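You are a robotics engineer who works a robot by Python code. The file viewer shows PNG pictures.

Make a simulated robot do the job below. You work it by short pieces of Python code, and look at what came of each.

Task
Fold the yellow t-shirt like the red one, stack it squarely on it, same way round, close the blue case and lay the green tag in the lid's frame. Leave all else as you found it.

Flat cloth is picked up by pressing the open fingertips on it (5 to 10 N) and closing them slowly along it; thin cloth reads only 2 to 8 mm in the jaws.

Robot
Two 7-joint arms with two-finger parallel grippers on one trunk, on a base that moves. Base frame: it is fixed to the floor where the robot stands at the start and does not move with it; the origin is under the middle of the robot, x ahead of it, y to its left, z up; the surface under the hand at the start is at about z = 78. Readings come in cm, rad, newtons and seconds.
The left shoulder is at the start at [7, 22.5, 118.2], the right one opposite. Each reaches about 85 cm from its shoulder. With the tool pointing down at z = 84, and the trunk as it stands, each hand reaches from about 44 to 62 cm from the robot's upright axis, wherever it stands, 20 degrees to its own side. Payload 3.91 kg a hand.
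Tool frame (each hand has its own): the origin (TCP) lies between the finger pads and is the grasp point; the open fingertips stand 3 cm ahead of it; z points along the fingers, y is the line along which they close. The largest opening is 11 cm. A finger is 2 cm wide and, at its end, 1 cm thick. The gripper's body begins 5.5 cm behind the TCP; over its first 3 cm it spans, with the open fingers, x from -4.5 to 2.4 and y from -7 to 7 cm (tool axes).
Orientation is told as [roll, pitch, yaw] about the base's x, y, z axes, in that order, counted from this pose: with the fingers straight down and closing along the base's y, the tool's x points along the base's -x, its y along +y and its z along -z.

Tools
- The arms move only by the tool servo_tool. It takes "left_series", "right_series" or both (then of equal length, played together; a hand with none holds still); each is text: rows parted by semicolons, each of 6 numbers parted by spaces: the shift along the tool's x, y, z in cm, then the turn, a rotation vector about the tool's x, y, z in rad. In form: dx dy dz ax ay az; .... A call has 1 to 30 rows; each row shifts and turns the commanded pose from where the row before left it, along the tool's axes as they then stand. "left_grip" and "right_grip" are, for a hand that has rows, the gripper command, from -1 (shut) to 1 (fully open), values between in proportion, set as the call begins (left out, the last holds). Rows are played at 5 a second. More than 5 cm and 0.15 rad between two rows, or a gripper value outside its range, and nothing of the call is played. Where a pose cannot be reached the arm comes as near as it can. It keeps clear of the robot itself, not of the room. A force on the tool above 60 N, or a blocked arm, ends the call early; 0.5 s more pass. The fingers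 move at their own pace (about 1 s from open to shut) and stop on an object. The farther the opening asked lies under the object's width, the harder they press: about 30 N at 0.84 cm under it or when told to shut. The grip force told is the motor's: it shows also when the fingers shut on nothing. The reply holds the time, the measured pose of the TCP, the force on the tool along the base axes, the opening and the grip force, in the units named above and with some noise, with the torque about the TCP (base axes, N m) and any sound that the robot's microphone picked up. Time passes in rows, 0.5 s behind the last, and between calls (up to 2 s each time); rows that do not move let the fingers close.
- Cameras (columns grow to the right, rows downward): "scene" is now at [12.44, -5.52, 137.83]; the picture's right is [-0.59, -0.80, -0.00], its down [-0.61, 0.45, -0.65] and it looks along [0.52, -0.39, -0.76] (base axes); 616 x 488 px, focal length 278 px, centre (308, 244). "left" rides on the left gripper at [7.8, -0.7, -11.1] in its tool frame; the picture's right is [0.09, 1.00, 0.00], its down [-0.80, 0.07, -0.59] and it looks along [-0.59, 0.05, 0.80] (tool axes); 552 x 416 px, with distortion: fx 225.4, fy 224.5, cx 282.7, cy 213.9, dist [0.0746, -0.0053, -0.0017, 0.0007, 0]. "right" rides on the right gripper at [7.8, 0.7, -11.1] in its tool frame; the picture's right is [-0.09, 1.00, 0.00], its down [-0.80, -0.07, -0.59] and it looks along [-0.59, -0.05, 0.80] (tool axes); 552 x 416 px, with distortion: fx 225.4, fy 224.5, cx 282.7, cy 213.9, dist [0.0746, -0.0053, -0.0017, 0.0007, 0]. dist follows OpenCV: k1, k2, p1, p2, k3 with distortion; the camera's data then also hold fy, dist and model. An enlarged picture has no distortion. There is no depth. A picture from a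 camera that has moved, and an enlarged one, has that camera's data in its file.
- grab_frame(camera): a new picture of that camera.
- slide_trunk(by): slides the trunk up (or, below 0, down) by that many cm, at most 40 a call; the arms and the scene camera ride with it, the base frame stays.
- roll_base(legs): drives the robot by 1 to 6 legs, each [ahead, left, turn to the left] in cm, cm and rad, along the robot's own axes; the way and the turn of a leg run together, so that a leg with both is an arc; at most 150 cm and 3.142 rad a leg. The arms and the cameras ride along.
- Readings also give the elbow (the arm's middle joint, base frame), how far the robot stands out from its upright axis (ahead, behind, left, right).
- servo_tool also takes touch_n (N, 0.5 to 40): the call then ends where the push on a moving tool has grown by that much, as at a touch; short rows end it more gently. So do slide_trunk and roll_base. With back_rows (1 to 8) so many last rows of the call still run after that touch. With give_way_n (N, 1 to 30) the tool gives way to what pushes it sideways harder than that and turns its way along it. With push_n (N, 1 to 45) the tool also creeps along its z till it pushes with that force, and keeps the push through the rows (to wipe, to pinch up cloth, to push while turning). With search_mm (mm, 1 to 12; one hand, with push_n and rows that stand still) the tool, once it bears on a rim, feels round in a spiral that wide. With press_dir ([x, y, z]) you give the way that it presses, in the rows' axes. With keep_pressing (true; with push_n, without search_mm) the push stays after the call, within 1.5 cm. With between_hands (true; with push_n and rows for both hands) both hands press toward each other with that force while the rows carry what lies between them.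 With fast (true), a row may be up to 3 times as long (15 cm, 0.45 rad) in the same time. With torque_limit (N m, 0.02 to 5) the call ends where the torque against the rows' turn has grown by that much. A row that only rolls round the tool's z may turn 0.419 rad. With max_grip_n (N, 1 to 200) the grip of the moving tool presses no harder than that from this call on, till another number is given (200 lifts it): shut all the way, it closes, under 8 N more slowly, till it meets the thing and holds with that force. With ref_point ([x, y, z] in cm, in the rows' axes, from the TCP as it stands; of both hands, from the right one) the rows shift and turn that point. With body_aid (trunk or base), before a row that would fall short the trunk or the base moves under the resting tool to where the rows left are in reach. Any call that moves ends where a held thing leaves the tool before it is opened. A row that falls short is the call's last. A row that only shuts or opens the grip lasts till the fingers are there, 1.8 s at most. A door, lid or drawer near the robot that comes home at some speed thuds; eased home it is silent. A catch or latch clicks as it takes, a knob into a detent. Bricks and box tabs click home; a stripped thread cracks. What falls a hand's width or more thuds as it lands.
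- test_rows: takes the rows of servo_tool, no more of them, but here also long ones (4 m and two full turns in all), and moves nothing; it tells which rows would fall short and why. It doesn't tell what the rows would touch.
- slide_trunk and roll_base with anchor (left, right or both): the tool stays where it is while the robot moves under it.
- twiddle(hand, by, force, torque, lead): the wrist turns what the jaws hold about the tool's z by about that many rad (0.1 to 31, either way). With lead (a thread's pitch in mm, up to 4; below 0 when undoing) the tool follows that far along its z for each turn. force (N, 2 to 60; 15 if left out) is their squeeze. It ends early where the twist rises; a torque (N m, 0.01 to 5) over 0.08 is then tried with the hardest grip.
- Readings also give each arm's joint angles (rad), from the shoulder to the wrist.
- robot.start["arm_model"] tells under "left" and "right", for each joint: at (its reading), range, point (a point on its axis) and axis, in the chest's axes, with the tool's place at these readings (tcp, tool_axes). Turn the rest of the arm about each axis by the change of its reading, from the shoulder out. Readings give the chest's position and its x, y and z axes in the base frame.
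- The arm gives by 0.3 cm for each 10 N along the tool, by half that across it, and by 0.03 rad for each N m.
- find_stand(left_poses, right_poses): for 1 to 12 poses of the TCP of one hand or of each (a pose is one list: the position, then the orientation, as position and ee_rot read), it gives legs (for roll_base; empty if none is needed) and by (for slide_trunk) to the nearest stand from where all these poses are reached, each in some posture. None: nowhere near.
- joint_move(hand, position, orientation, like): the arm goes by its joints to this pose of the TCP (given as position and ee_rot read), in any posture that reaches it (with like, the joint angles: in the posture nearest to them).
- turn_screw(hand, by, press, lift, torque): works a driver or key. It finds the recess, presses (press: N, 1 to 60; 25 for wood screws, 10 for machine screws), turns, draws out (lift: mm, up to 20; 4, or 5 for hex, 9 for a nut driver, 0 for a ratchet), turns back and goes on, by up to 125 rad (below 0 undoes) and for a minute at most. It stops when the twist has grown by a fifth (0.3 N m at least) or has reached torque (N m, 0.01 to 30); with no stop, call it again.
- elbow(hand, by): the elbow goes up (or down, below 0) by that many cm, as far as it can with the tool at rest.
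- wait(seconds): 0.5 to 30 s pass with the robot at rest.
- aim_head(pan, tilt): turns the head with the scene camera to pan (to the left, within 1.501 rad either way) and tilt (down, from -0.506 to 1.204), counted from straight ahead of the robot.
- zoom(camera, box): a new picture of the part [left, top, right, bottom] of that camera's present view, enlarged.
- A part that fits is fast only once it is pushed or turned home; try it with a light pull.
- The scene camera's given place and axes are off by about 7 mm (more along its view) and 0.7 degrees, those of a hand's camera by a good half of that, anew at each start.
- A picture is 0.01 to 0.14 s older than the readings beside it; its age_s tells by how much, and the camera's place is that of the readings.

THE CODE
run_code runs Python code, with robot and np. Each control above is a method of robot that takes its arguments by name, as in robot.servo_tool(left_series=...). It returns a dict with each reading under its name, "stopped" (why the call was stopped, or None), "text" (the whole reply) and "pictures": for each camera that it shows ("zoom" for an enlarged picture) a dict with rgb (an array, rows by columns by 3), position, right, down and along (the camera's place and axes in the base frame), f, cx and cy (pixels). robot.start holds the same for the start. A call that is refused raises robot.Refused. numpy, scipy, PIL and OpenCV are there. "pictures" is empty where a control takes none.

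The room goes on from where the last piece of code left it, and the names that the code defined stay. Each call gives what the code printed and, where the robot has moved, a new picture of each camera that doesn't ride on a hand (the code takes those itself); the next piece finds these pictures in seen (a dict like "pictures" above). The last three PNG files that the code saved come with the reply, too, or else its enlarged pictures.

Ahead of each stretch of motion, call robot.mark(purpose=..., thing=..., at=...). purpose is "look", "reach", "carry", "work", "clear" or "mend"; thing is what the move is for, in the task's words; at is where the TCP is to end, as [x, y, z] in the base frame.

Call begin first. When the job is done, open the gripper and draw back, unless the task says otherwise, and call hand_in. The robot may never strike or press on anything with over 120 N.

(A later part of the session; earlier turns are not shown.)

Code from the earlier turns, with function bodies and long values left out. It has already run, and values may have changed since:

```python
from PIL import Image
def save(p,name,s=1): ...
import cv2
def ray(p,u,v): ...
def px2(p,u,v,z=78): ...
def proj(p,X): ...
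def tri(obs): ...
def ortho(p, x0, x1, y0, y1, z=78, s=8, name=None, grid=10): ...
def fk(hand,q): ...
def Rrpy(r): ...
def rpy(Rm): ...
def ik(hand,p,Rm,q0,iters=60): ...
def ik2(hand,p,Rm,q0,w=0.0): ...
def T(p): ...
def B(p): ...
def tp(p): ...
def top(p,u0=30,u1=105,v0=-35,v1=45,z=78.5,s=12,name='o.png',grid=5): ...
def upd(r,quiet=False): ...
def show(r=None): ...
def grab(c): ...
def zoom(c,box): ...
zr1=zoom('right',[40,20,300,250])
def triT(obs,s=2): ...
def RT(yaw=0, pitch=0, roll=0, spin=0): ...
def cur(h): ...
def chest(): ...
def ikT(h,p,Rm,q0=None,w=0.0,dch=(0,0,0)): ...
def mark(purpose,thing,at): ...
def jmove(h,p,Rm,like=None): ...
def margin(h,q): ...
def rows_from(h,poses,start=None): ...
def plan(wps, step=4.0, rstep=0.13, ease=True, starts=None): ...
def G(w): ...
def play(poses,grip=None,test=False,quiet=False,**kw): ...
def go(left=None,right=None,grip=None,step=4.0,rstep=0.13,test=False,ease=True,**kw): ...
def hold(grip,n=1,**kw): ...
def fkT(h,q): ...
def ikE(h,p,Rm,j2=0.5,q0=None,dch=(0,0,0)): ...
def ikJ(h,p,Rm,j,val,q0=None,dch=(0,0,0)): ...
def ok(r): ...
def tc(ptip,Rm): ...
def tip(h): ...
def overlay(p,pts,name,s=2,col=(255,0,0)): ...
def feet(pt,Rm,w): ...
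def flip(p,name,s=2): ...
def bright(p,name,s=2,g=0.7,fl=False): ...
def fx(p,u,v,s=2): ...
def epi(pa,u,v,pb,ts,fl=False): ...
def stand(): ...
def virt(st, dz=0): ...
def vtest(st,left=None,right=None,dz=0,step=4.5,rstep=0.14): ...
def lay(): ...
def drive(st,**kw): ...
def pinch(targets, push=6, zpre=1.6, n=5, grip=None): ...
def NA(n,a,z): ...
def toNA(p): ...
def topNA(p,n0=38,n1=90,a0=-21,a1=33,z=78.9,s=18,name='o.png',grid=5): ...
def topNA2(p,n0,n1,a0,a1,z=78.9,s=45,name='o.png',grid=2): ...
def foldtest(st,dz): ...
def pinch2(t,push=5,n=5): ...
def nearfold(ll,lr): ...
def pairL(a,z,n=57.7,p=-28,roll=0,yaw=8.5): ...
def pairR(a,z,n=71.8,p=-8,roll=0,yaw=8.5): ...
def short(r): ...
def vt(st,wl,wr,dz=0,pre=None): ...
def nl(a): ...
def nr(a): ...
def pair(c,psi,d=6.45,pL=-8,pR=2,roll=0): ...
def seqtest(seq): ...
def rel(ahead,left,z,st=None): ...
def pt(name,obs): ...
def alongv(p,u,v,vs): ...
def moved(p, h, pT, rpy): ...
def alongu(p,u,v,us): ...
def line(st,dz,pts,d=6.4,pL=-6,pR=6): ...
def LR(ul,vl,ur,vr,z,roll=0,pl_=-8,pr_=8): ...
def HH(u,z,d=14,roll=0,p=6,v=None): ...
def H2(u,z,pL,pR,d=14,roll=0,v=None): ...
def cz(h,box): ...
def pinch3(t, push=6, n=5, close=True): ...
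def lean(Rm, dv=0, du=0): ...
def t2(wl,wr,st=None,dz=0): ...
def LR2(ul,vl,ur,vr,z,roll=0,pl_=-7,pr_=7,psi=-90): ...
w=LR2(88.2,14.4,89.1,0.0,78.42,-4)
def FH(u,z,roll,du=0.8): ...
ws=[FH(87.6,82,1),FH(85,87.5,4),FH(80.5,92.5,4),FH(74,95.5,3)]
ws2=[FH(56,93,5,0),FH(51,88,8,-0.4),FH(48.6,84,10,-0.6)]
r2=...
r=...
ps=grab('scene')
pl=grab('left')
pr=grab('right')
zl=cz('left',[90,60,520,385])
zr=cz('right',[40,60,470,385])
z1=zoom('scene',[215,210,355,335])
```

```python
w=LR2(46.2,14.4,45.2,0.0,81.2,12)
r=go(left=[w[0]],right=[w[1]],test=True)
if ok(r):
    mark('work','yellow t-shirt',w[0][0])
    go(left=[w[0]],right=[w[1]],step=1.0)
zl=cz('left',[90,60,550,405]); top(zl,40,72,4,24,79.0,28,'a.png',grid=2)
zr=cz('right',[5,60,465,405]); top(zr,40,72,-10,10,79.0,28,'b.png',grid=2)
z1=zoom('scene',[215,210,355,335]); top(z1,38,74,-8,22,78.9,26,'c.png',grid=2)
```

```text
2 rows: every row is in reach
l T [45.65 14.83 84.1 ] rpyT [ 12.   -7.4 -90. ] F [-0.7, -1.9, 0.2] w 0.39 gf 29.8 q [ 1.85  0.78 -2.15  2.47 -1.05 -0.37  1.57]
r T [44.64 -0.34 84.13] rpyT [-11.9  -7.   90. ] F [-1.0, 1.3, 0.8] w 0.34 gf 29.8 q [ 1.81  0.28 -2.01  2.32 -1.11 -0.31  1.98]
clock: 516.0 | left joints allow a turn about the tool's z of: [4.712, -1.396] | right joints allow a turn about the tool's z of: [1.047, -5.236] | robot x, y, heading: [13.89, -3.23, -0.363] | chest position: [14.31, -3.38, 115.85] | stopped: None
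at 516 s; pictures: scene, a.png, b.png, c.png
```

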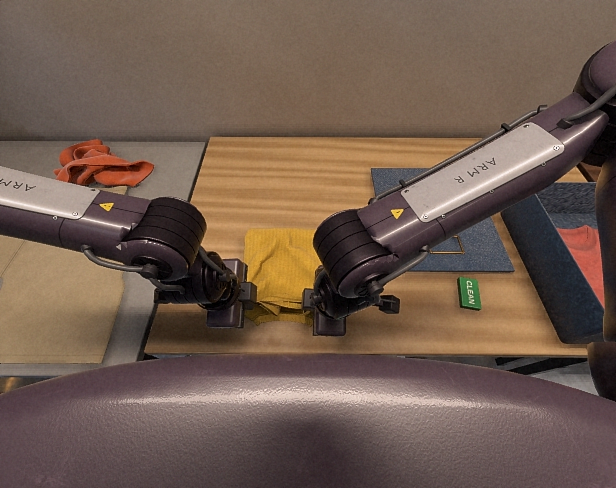

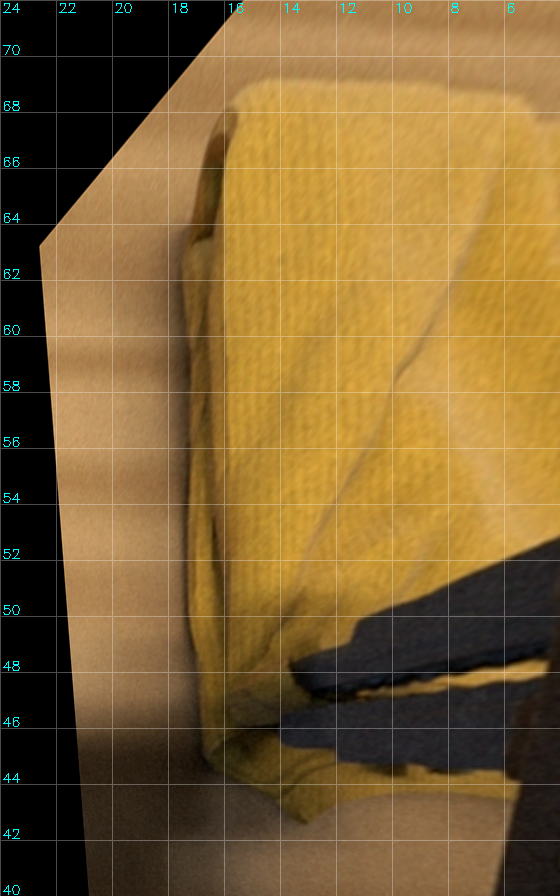

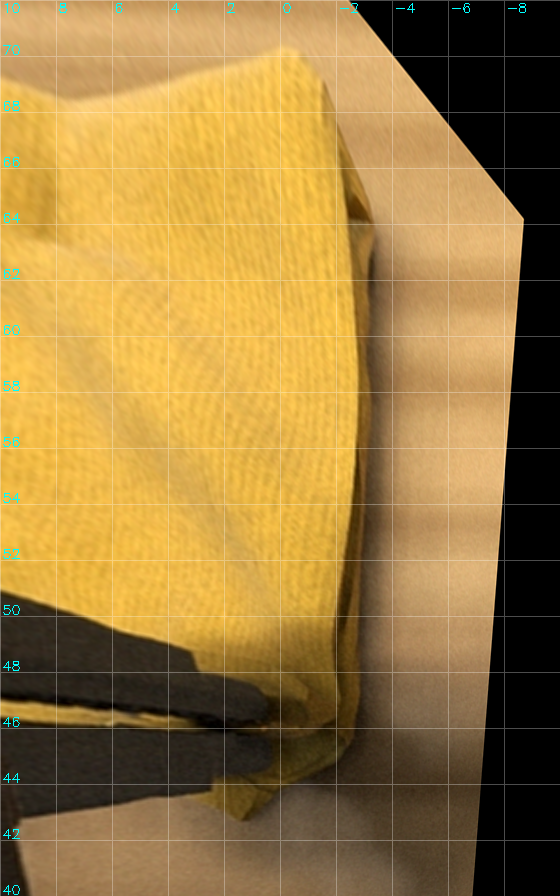

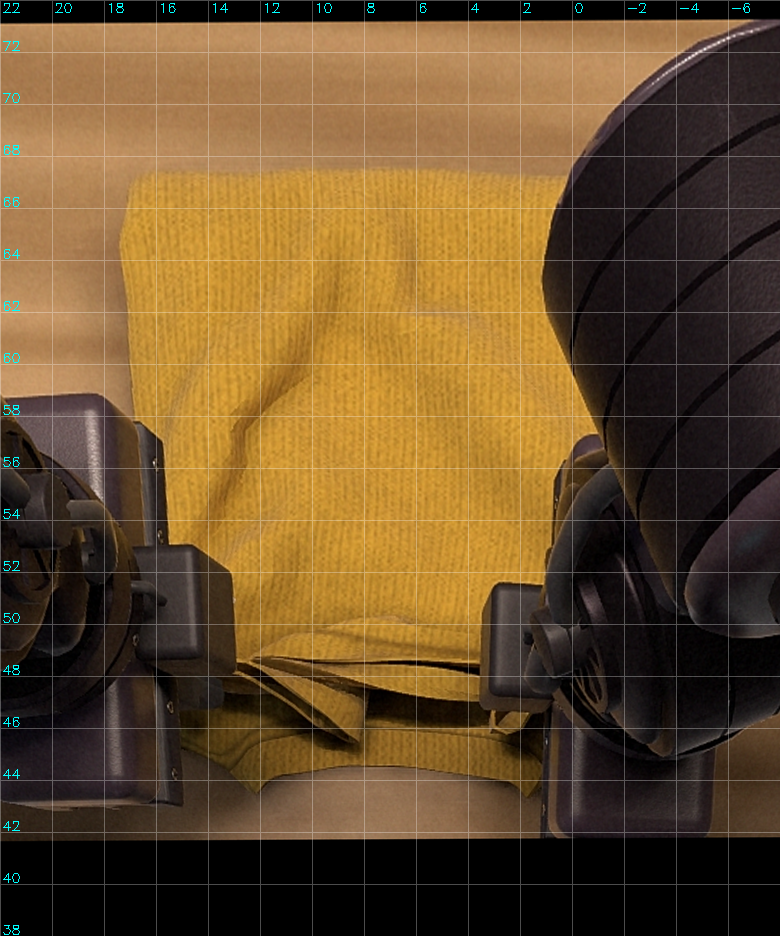

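```python
z2=zoom('scene',[545,205,616,300]); bright(z2,'a.png',1.8)
top(z2,42,76,-78,-48,80.0,26,'b.png',grid=2)
import glob,os
print(sorted(glob.glob('*.png'))[:60])
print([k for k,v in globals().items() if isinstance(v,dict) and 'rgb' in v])
```

```text
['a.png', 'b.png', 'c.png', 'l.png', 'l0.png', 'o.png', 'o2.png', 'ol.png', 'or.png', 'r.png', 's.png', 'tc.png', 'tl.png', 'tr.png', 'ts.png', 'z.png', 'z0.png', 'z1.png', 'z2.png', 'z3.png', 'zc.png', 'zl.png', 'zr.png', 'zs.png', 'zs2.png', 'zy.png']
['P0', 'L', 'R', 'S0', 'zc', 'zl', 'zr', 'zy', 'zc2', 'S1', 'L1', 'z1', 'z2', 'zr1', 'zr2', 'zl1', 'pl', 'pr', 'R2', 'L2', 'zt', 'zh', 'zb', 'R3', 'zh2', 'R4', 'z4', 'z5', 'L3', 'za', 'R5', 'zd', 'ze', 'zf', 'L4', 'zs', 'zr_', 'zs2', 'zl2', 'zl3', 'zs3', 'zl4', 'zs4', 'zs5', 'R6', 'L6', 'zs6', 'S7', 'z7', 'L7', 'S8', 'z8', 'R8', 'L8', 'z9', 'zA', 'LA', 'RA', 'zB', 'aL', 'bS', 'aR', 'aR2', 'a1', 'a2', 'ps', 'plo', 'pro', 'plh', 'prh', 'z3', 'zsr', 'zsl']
at 516 s; pictures: a.png, b.png
```

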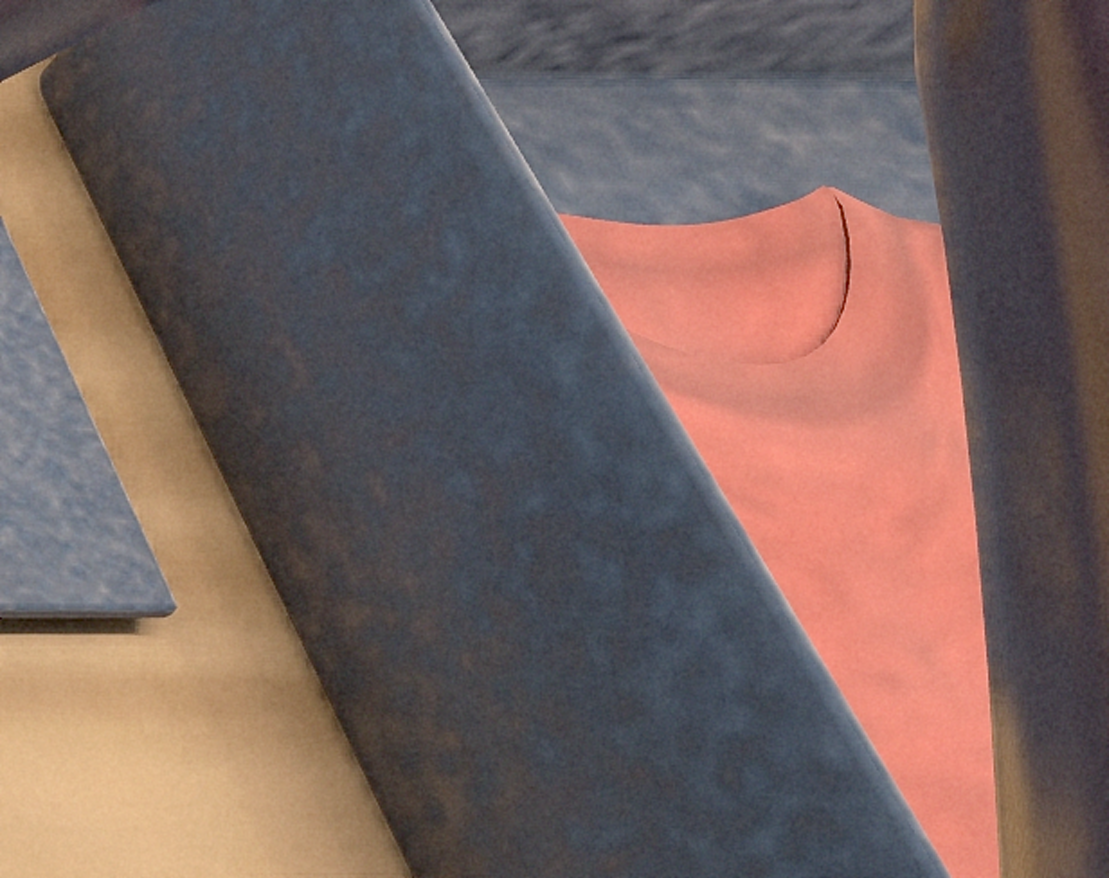

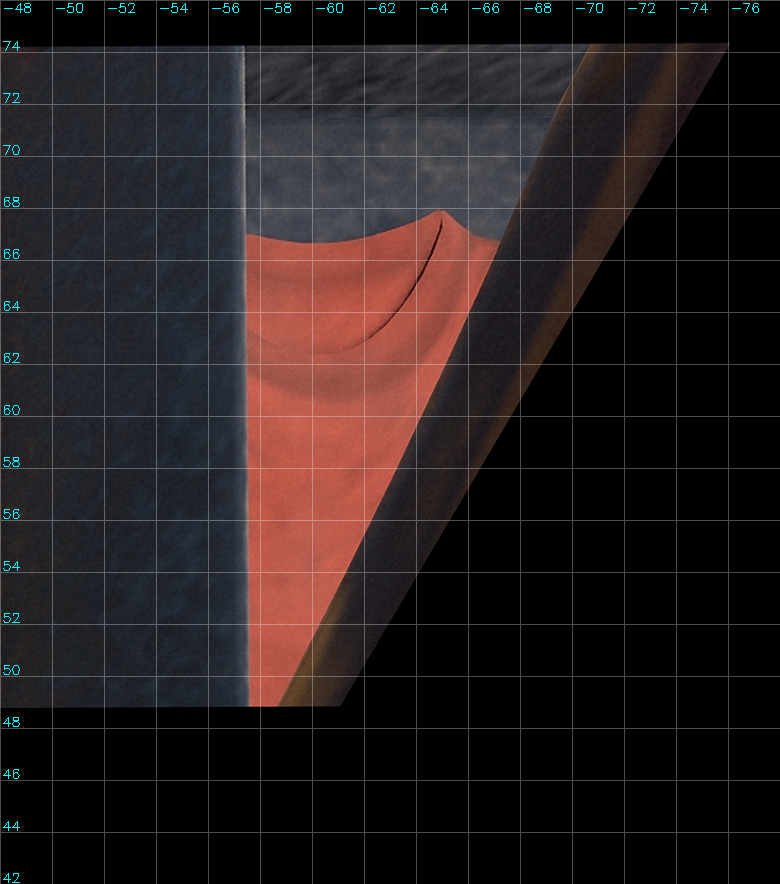

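```python
names=[k for k,v in globals().items() if isinstance(v,dict) and 'rgb' in v]
def redfrac(p):
    a=p['rgb'].astype(float); return ((a[...,0]>1.7*a[...,1])&(a[...,0]>90)&(a[...,2]>0.55*a[...,1])).mean()
rk=sorted([(redfrac(globals()[k]),k) for k in names],reverse=True)[:12]; print(rk)
ims=[cv2.putText(cv2.resize(globals()[k]['rgb'],(400,300)),k,(5,25),0,0.9,(0,255,0),2) for _,k in rk]
Image.fromarray(np.vstack([np.hstack(ims[i:i+4]) for i in (0,4,8)])).save('a.png')
```

```text
[(np.float64(0.27271396636150735), 'zc2'), (np.float64(0.14881839472003405), 'z2'), (np.float64(0.13213342369582595), 'zr1'), (np.float64(0.0983443074136009), 'R'), (np.float64(0.018777870680044592), 'LA'), (np.float64(0.018718730040451353), 'S1'), (np.float64(0.015944352778369173), 'S8'), (np.float64(0.010891260378965296), 'ps'), (np.float64(0.009164759420906962), 'P0'), (np.float64(0.009158106238024271), 'S0'), (np.float64(0.009079744983277592), 'L1'), (np.float64(0.008343784838350056), 'L7')]
at 516 s; pictures: a.png
```

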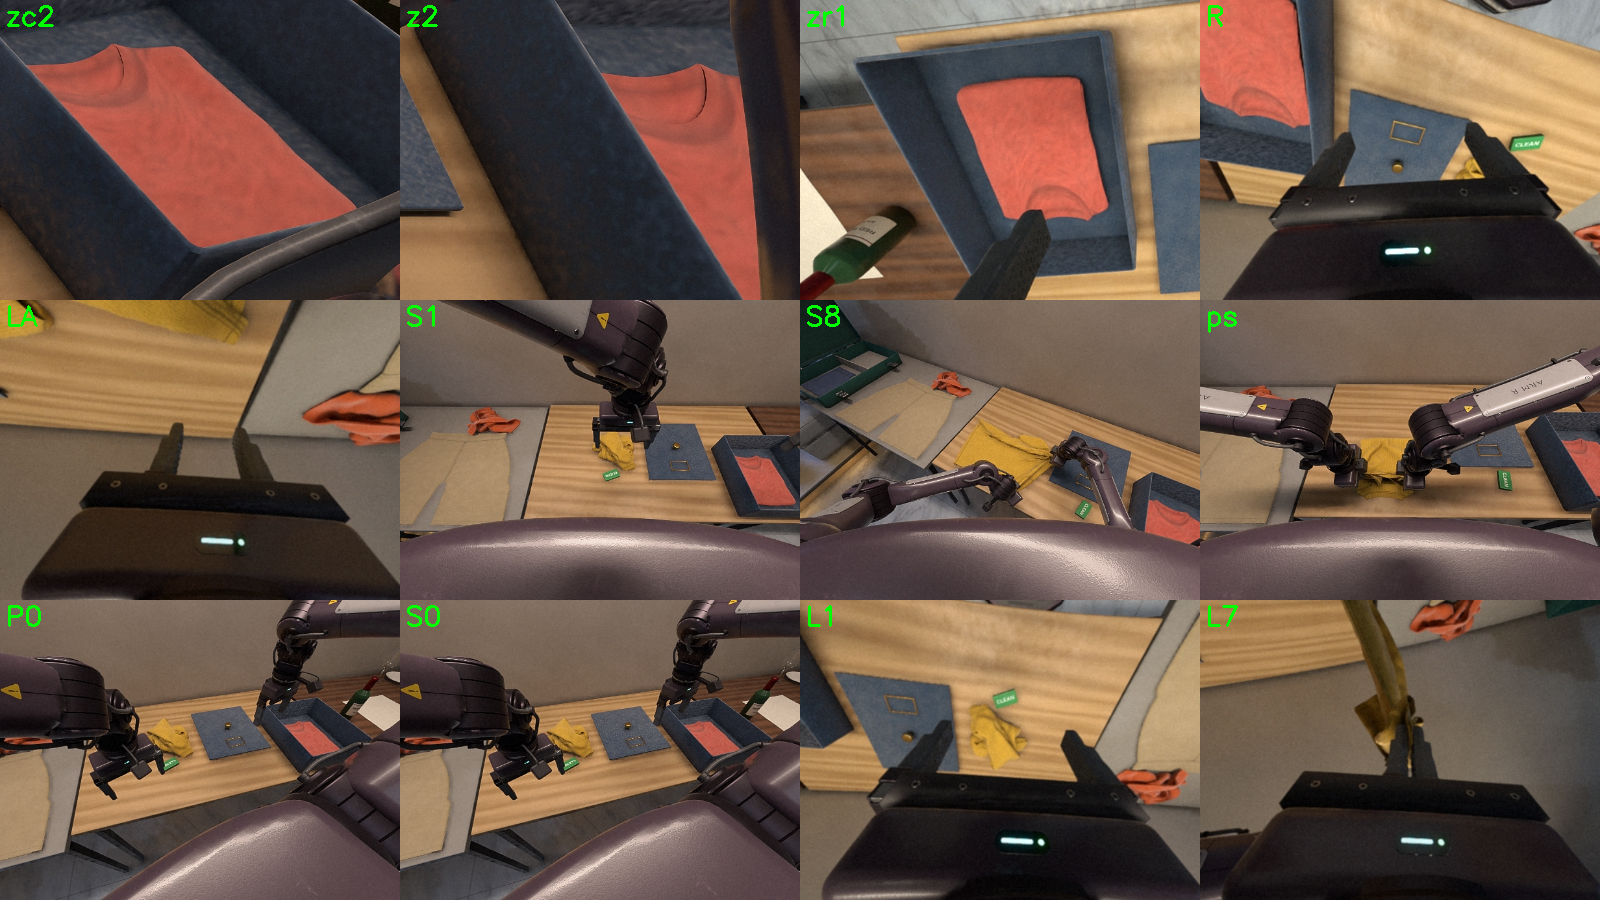

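```python
top(zr1,38,78,-80,-46,80.0,24,'a.png',grid=2)
bright(zr1,'b.png',2,0.9,True)
print(T(zr1['position']))
```

```text
[ 40.79 -44.1  130.08]
at 516 s; pictures: a.png, b.png
```

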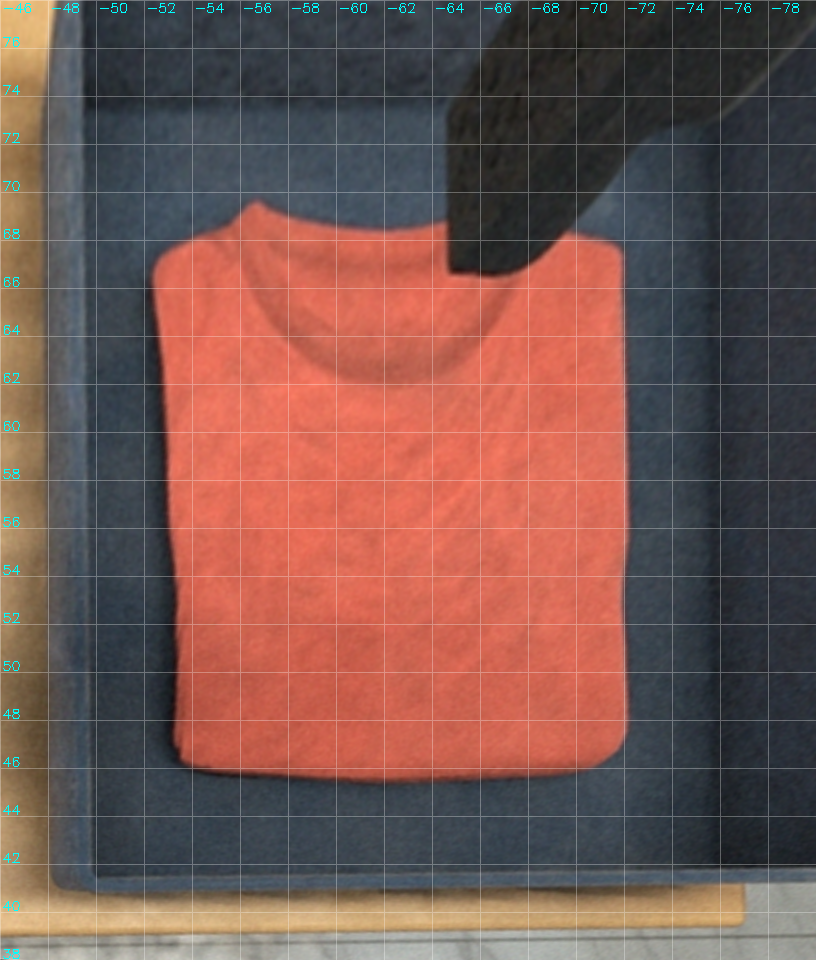

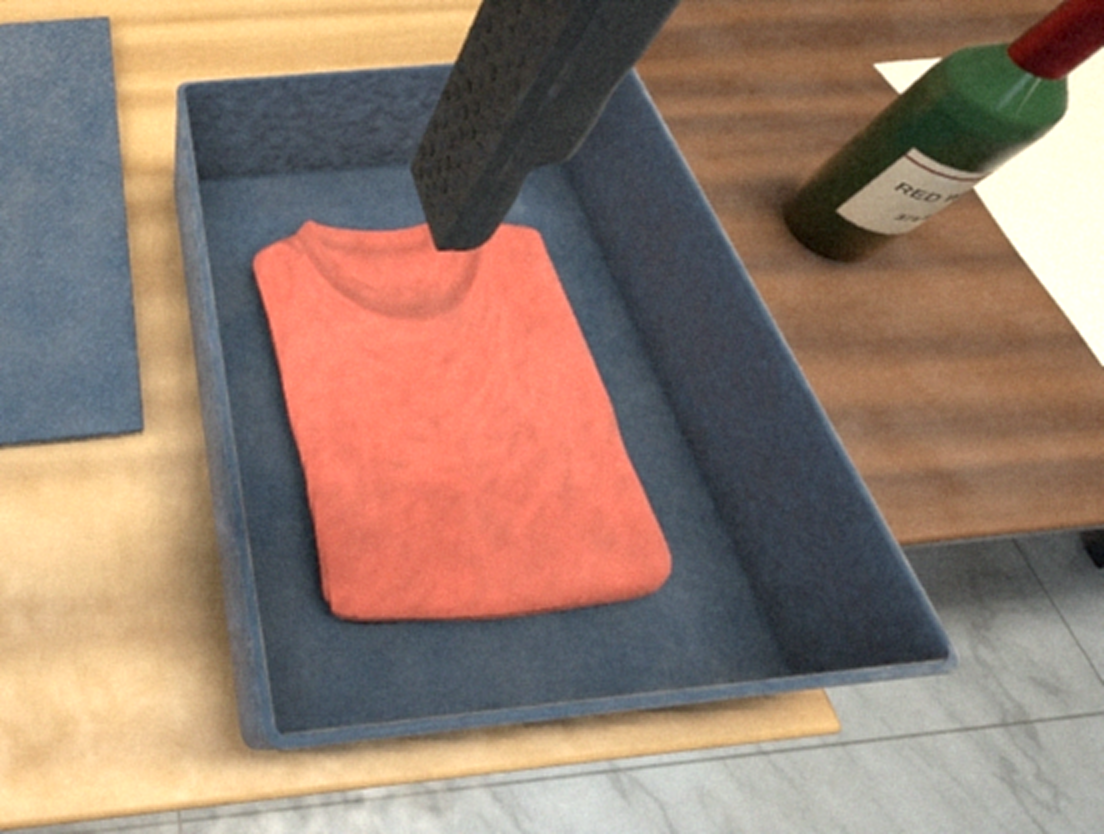

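```python
b=LR2(43.2,14.4,42.3,0.0,81.0,8)
ws=[LR2(43.4,14.4,42.6,0.0,86,8),LR2(53,14.2,52.6,0.0,89,2),LR2(63,14.2,63,0.0,86,-6)]
r=go(left=[b[0]]+[w[0] for w in ws],right=[b[1]]+[w[1] for w in ws],test=True)
if ok(r):
    mark('clear','yellow t-shirt',ws[0][0][0])
    go(left=[b[0]],right=[b[1]],grip={'left':4.4,'right':4.4},step=0.6,ease=False,quiet=True)
    mark('reach','yellow t-shirt',ws[-1][0][0])
    go(left=[w[0] for w in ws],right=[w[1] for w in ws],step=3.0)
zl=cz('left',[20,0,550,400]); top(zl,40,72,4,24,79.3,28,'a.png',grid=2)
zr=cz('right',[20,0,550,400]); top(zr,40,72,-10,10,79.3,28,'b.png',grid=2)
z1=zoom('scene',[215,210,355,335]); bright(z1,'c.png',1.7)
```

```text
9 rows: left hand would fall short: row 2, 3 (row 2: joint 4, 5 at its end (1 is at the shoulder); short by 0.6 cm and 0.0 rad; another posture of the arm reaches the last pose; with body_aid the robot looks for a place from which the rows are in reach)
at 516 s; pictures: scene, a.png, b.png, c.png
```

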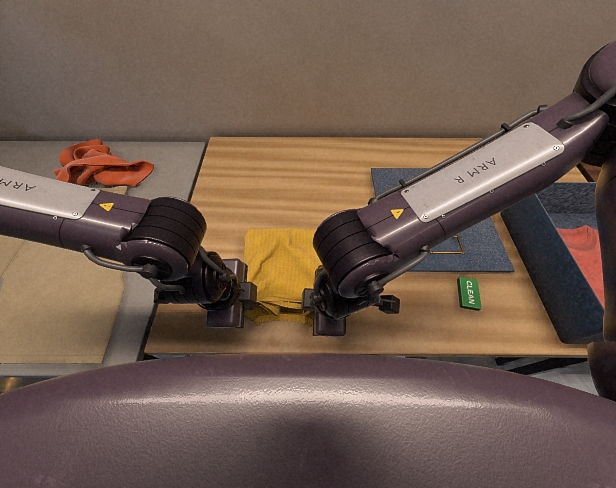

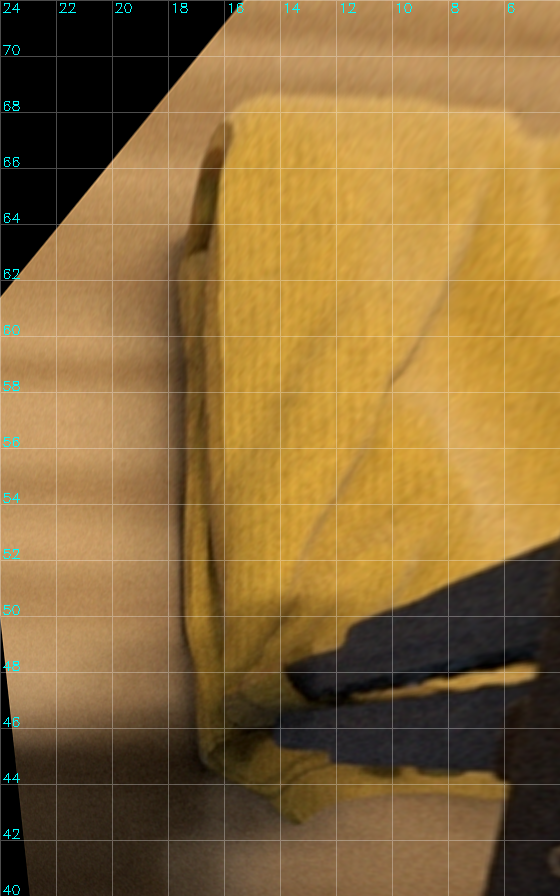

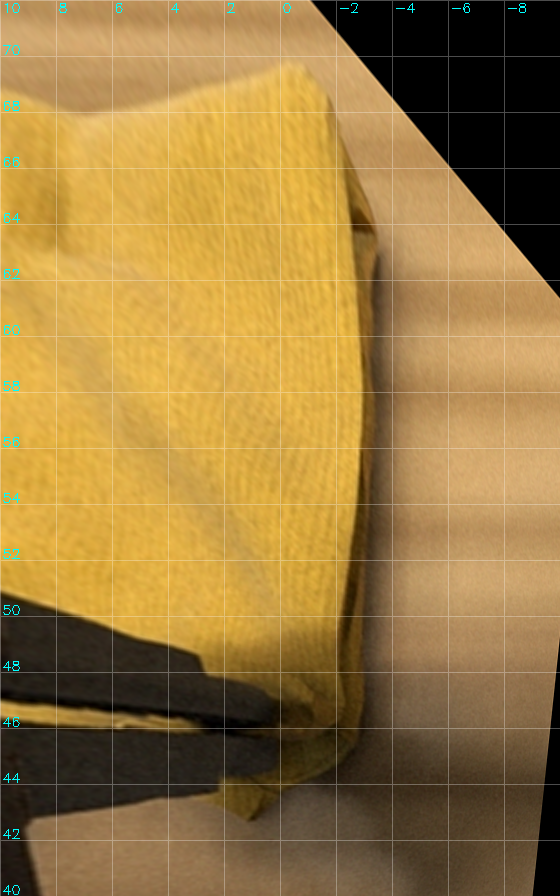

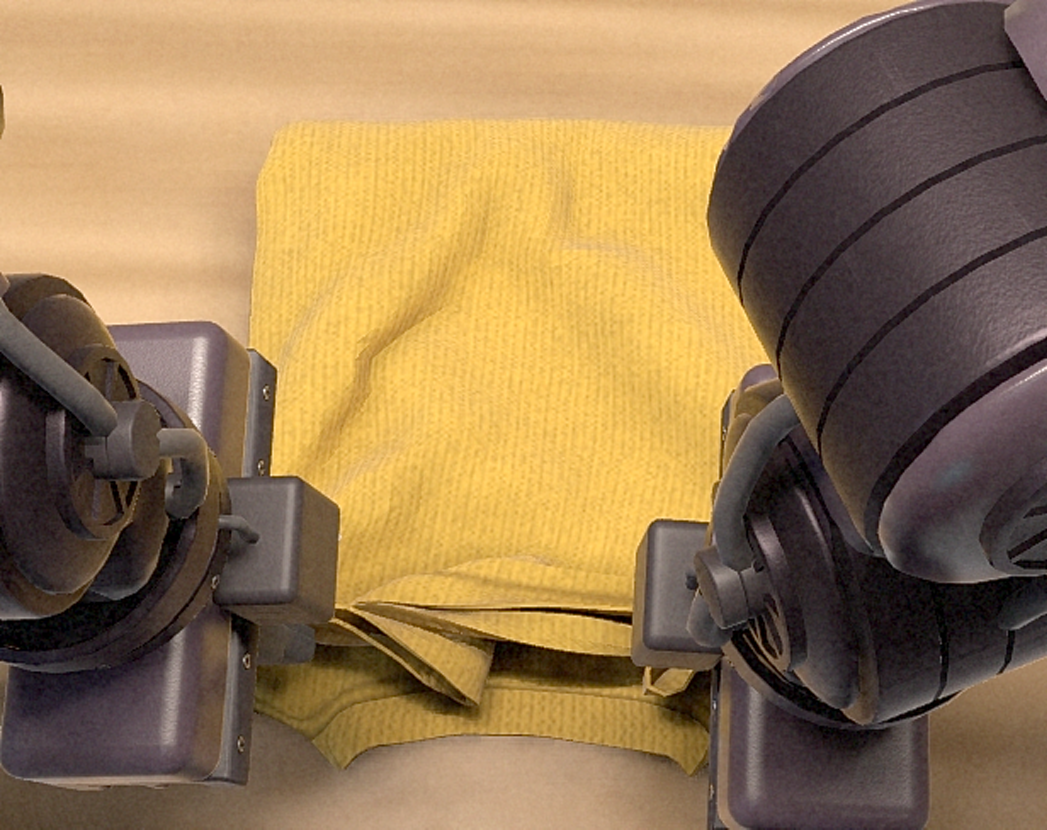

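```python
b=LR2(43.3,14.4,42.4,0.0,81.0,4)
ws=[LR2(43.8,14.4,43.0,0.0,86,0),LR2(53,14.2,52.6,0.0,89,-3),LR2(63,14.2,63,0.0,86,-6)]
r=go(left=[b[0]]+[w[0] for w in ws],right=[b[1]]+[w[1] for w in ws],test=True)
if ok(r):
    mark('clear','yellow t-shirt',ws[0][0][0])
    go(left=[b[0]],right=[b[1]],grip={'left':4.4,'right':4.4},step=0.6,ease=False,quiet=True)
    mark('reach','yellow t-shirt',ws[-1][0][0])
    go(left=[w[0] for w in ws],right=[w[1] for w in ws],step=3.0)
    zl=cz('left',[20,0,550,400]); top(zl,40,72,4,24,79.3,28,'a.png',grid=2)
    zr=cz('right',[20,0,550,400]); top(zr,40,72,-10,10,79.3,28,'b.png',grid=2)
    z1=zoom('scene',[215,210,355,335]); bright(z1,'c.png',1.7)
```

```text
9 rows: every row is in reach
l T [63.32 14.48 89.03] rpyT [ -5.9  -7.2 -90.4] F [-0.1, -1.5, 1.4] w 4.39 gf 0.1 q [ 1.93  0.52 -2.09  1.66 -1.13  0.42  1.12]
r T [63.31 -0.48 88.99] rpyT [ 6.2 -6.9 90.1] F [-0.4, 2.0, 1.0] w 4.34 gf 0.1 q [ 1.88  0.27 -2.02  1.54 -1.13  0.44  1.28]
clock: 520.0 | left joints allow a turn about the tool's z of: [4.363, -1.92] | right joints allow a turn about the tool's z of: [1.745, -4.538] | robot x, y, heading: [13.89, -3.23, -0.363] | chest position: [14.45, -3.47, 115.81] | stopped: None
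at 520 s; pictures: scene, a.png, b.png, c.png
```

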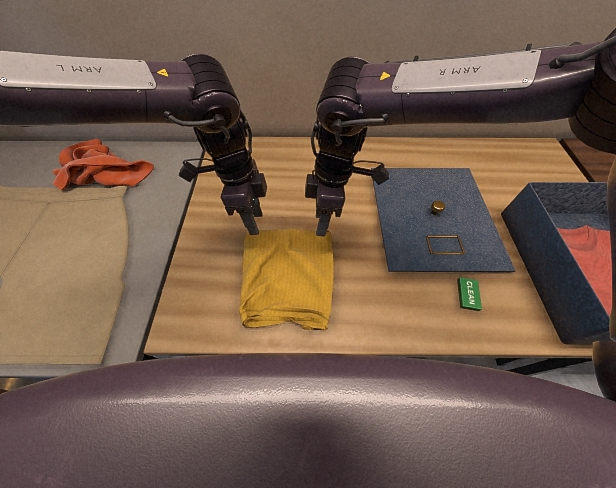

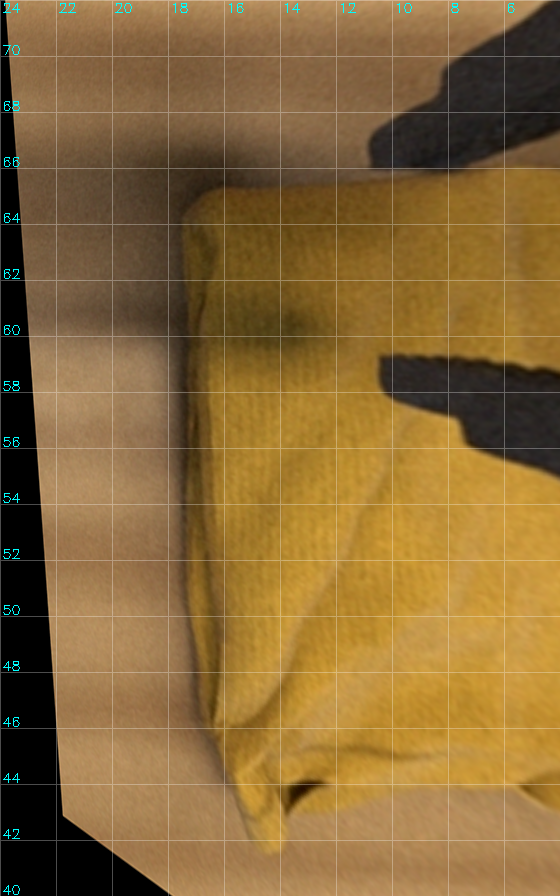

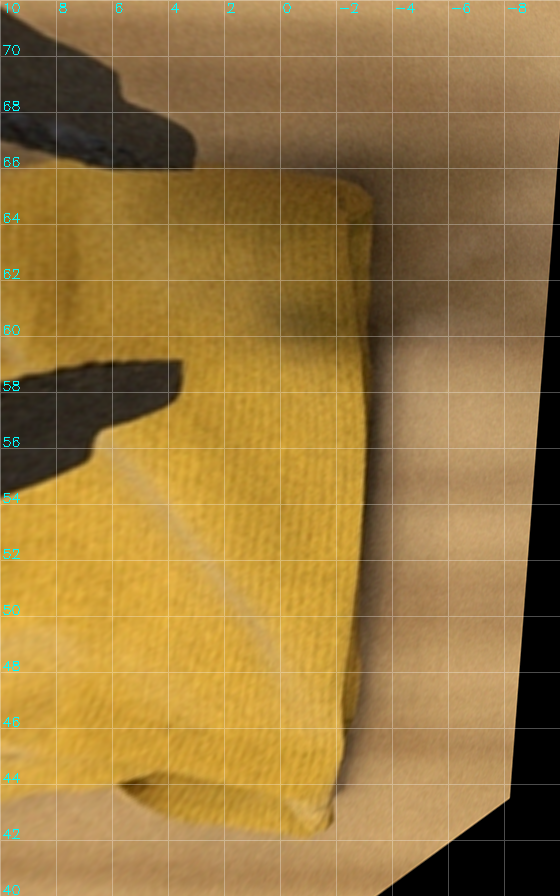

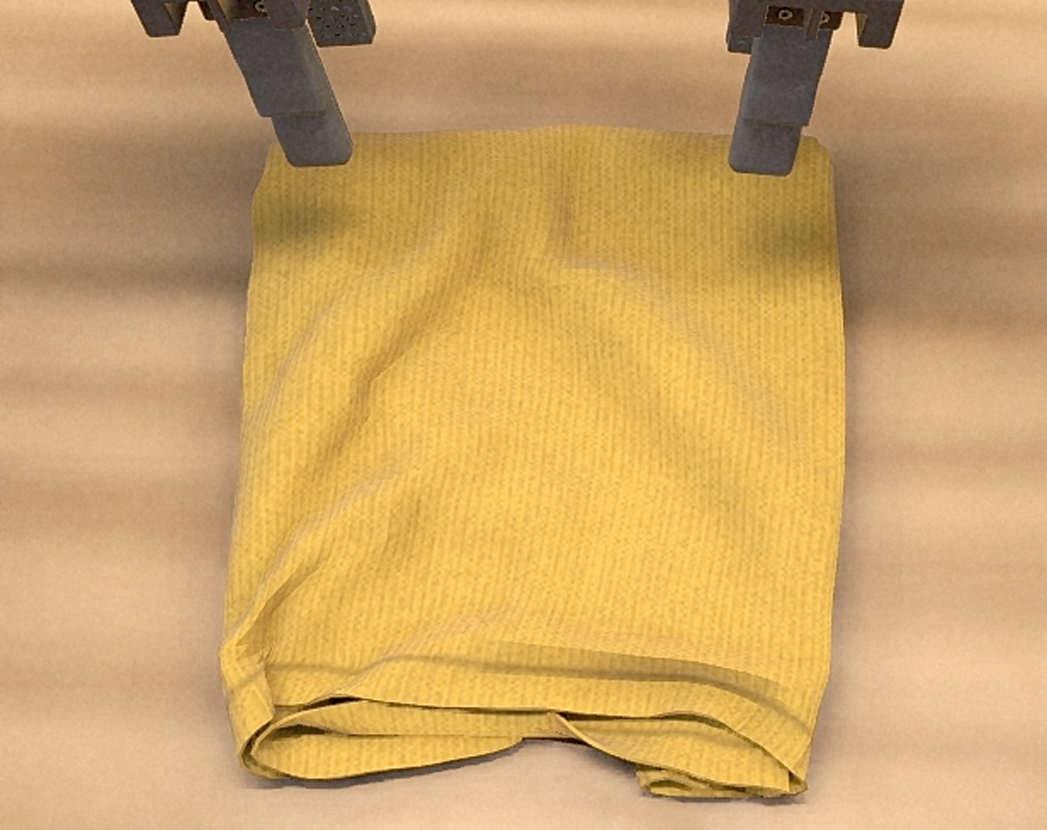

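```python
w=LR2(63.55,14.5,63.9,-0.3,78.62,-8); w0=LR2(63.75,14.5,64.1,-0.3,82.2,-8)
r=go(left=[w0[0],w[0]],right=[w0[1],w[1]],test=True)
if ok(r):
    mark('reach','yellow t-shirt',w[0][0])
    go(left=[w0[0]],right=[w0[1]],step=2.0,quiet=True)
    zl=cz('left',[150,60,420,264]); overlay(zl,feet(np.array([63.55,14.5,79.6]),w[0][1],4.4),'a.png')
    zr=cz('right',[150,60,420,264]); overlay(zr,feet(np.array([63.9,-0.3,79.6]),w[1][1],4.4),'b.png')
```

```text
2 rows: every row is in reach
at 521 s; pictures: scene, a.png, b.png
```

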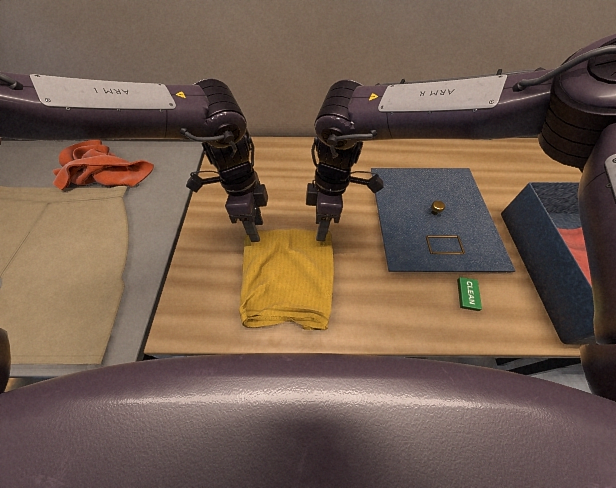

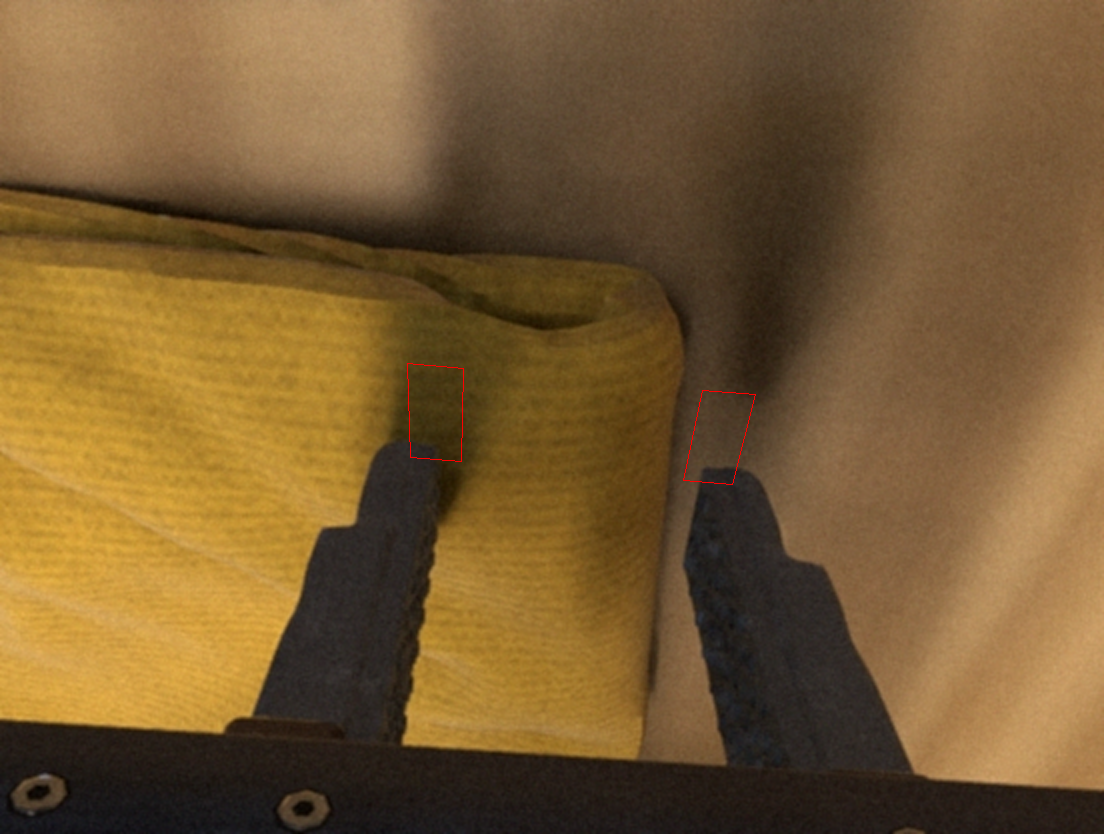

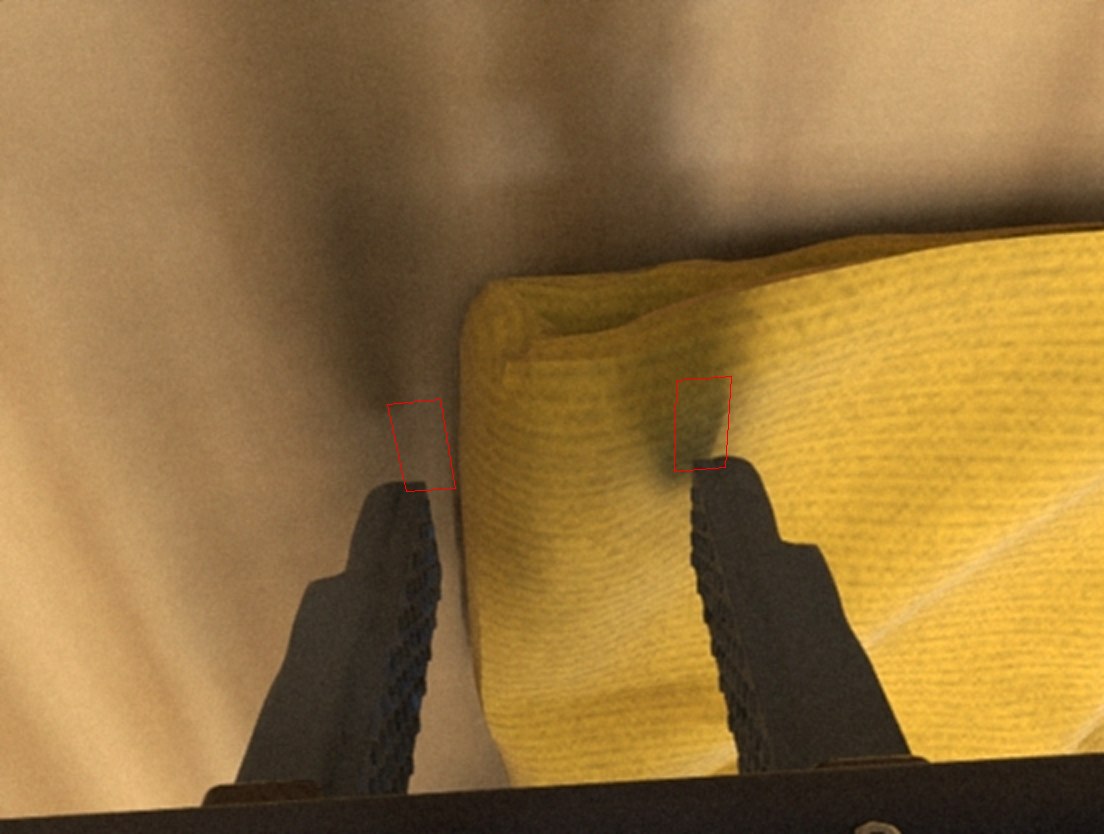

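```python
tL=np.array([63.65,14.5,78.62]); tR=np.array([64.1,-0.3,78.62])
pinch3({'left':(tL,w[0][1]),'right':(tR,w[1][1])},close=False)
a={}
for h in ('left','right'):
    d=cur(h)[1].T@np.array([-0.42,0,0]); row='%.3f %.3f %.3f 0 0 0'%tuple(d)
    a[h+'_series']='; '.join([row,row]+['0 0 0 0 0 0']*3); a[h+'_grip']=-1
upd(robot.servo_tool(**a,push_n=6,max_grip_n=30)); print(tip('left'),tip('right'))
zl=cz('left',[150,60,420,264]); bright(zl,'a.png',1.7,0.8,True)
zr=cz('right',[150,60,420,264]); bright(zr,'b.png',1.7,0.8,True)
z1=zoom('scene',[215,210,355,335]); bright(z1,'c.png',1.7)
```

```text
down {'left': (array([63.72, 14.48, 78.74]), [0.3, -1.1, 5.1]), 'right': (array([64.04, -0.28, 78.61]), [0.1, 0.2, 5.7])}
l T [63.28 14.88 81.84] rpyT [ -8.2  -7.  -89.8] F [0.1, -1.0, 5.9] w 0.73 gf 25.6 q [ 1.77  0.48 -2.13  1.55 -1.06  0.37  1.07]
r T [63.59 -0.68 81.76] rpyT [ 8.3 -7.3 89.9] F [-2.0, 1.0, 7.4] w 0.78 gf 30.2 q [ 1.72  0.23 -2.07  1.42 -1.05  0.39  1.22]
clock: 525.3 | left joints allow a turn about the tool's z of: [4.189, -2.094] | right joints allow a turn about the tool's z of: [1.92, -4.538] | robot x, y, heading: [13.88, -3.23, -0.363] | chest position: [14.31, -3.41, 115.81] | stopped: None
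[62.85 14.51 78.89] [63.16 -0.3  78.82]
at 525 s; pictures: scene, a.png, b.png, c.png
```

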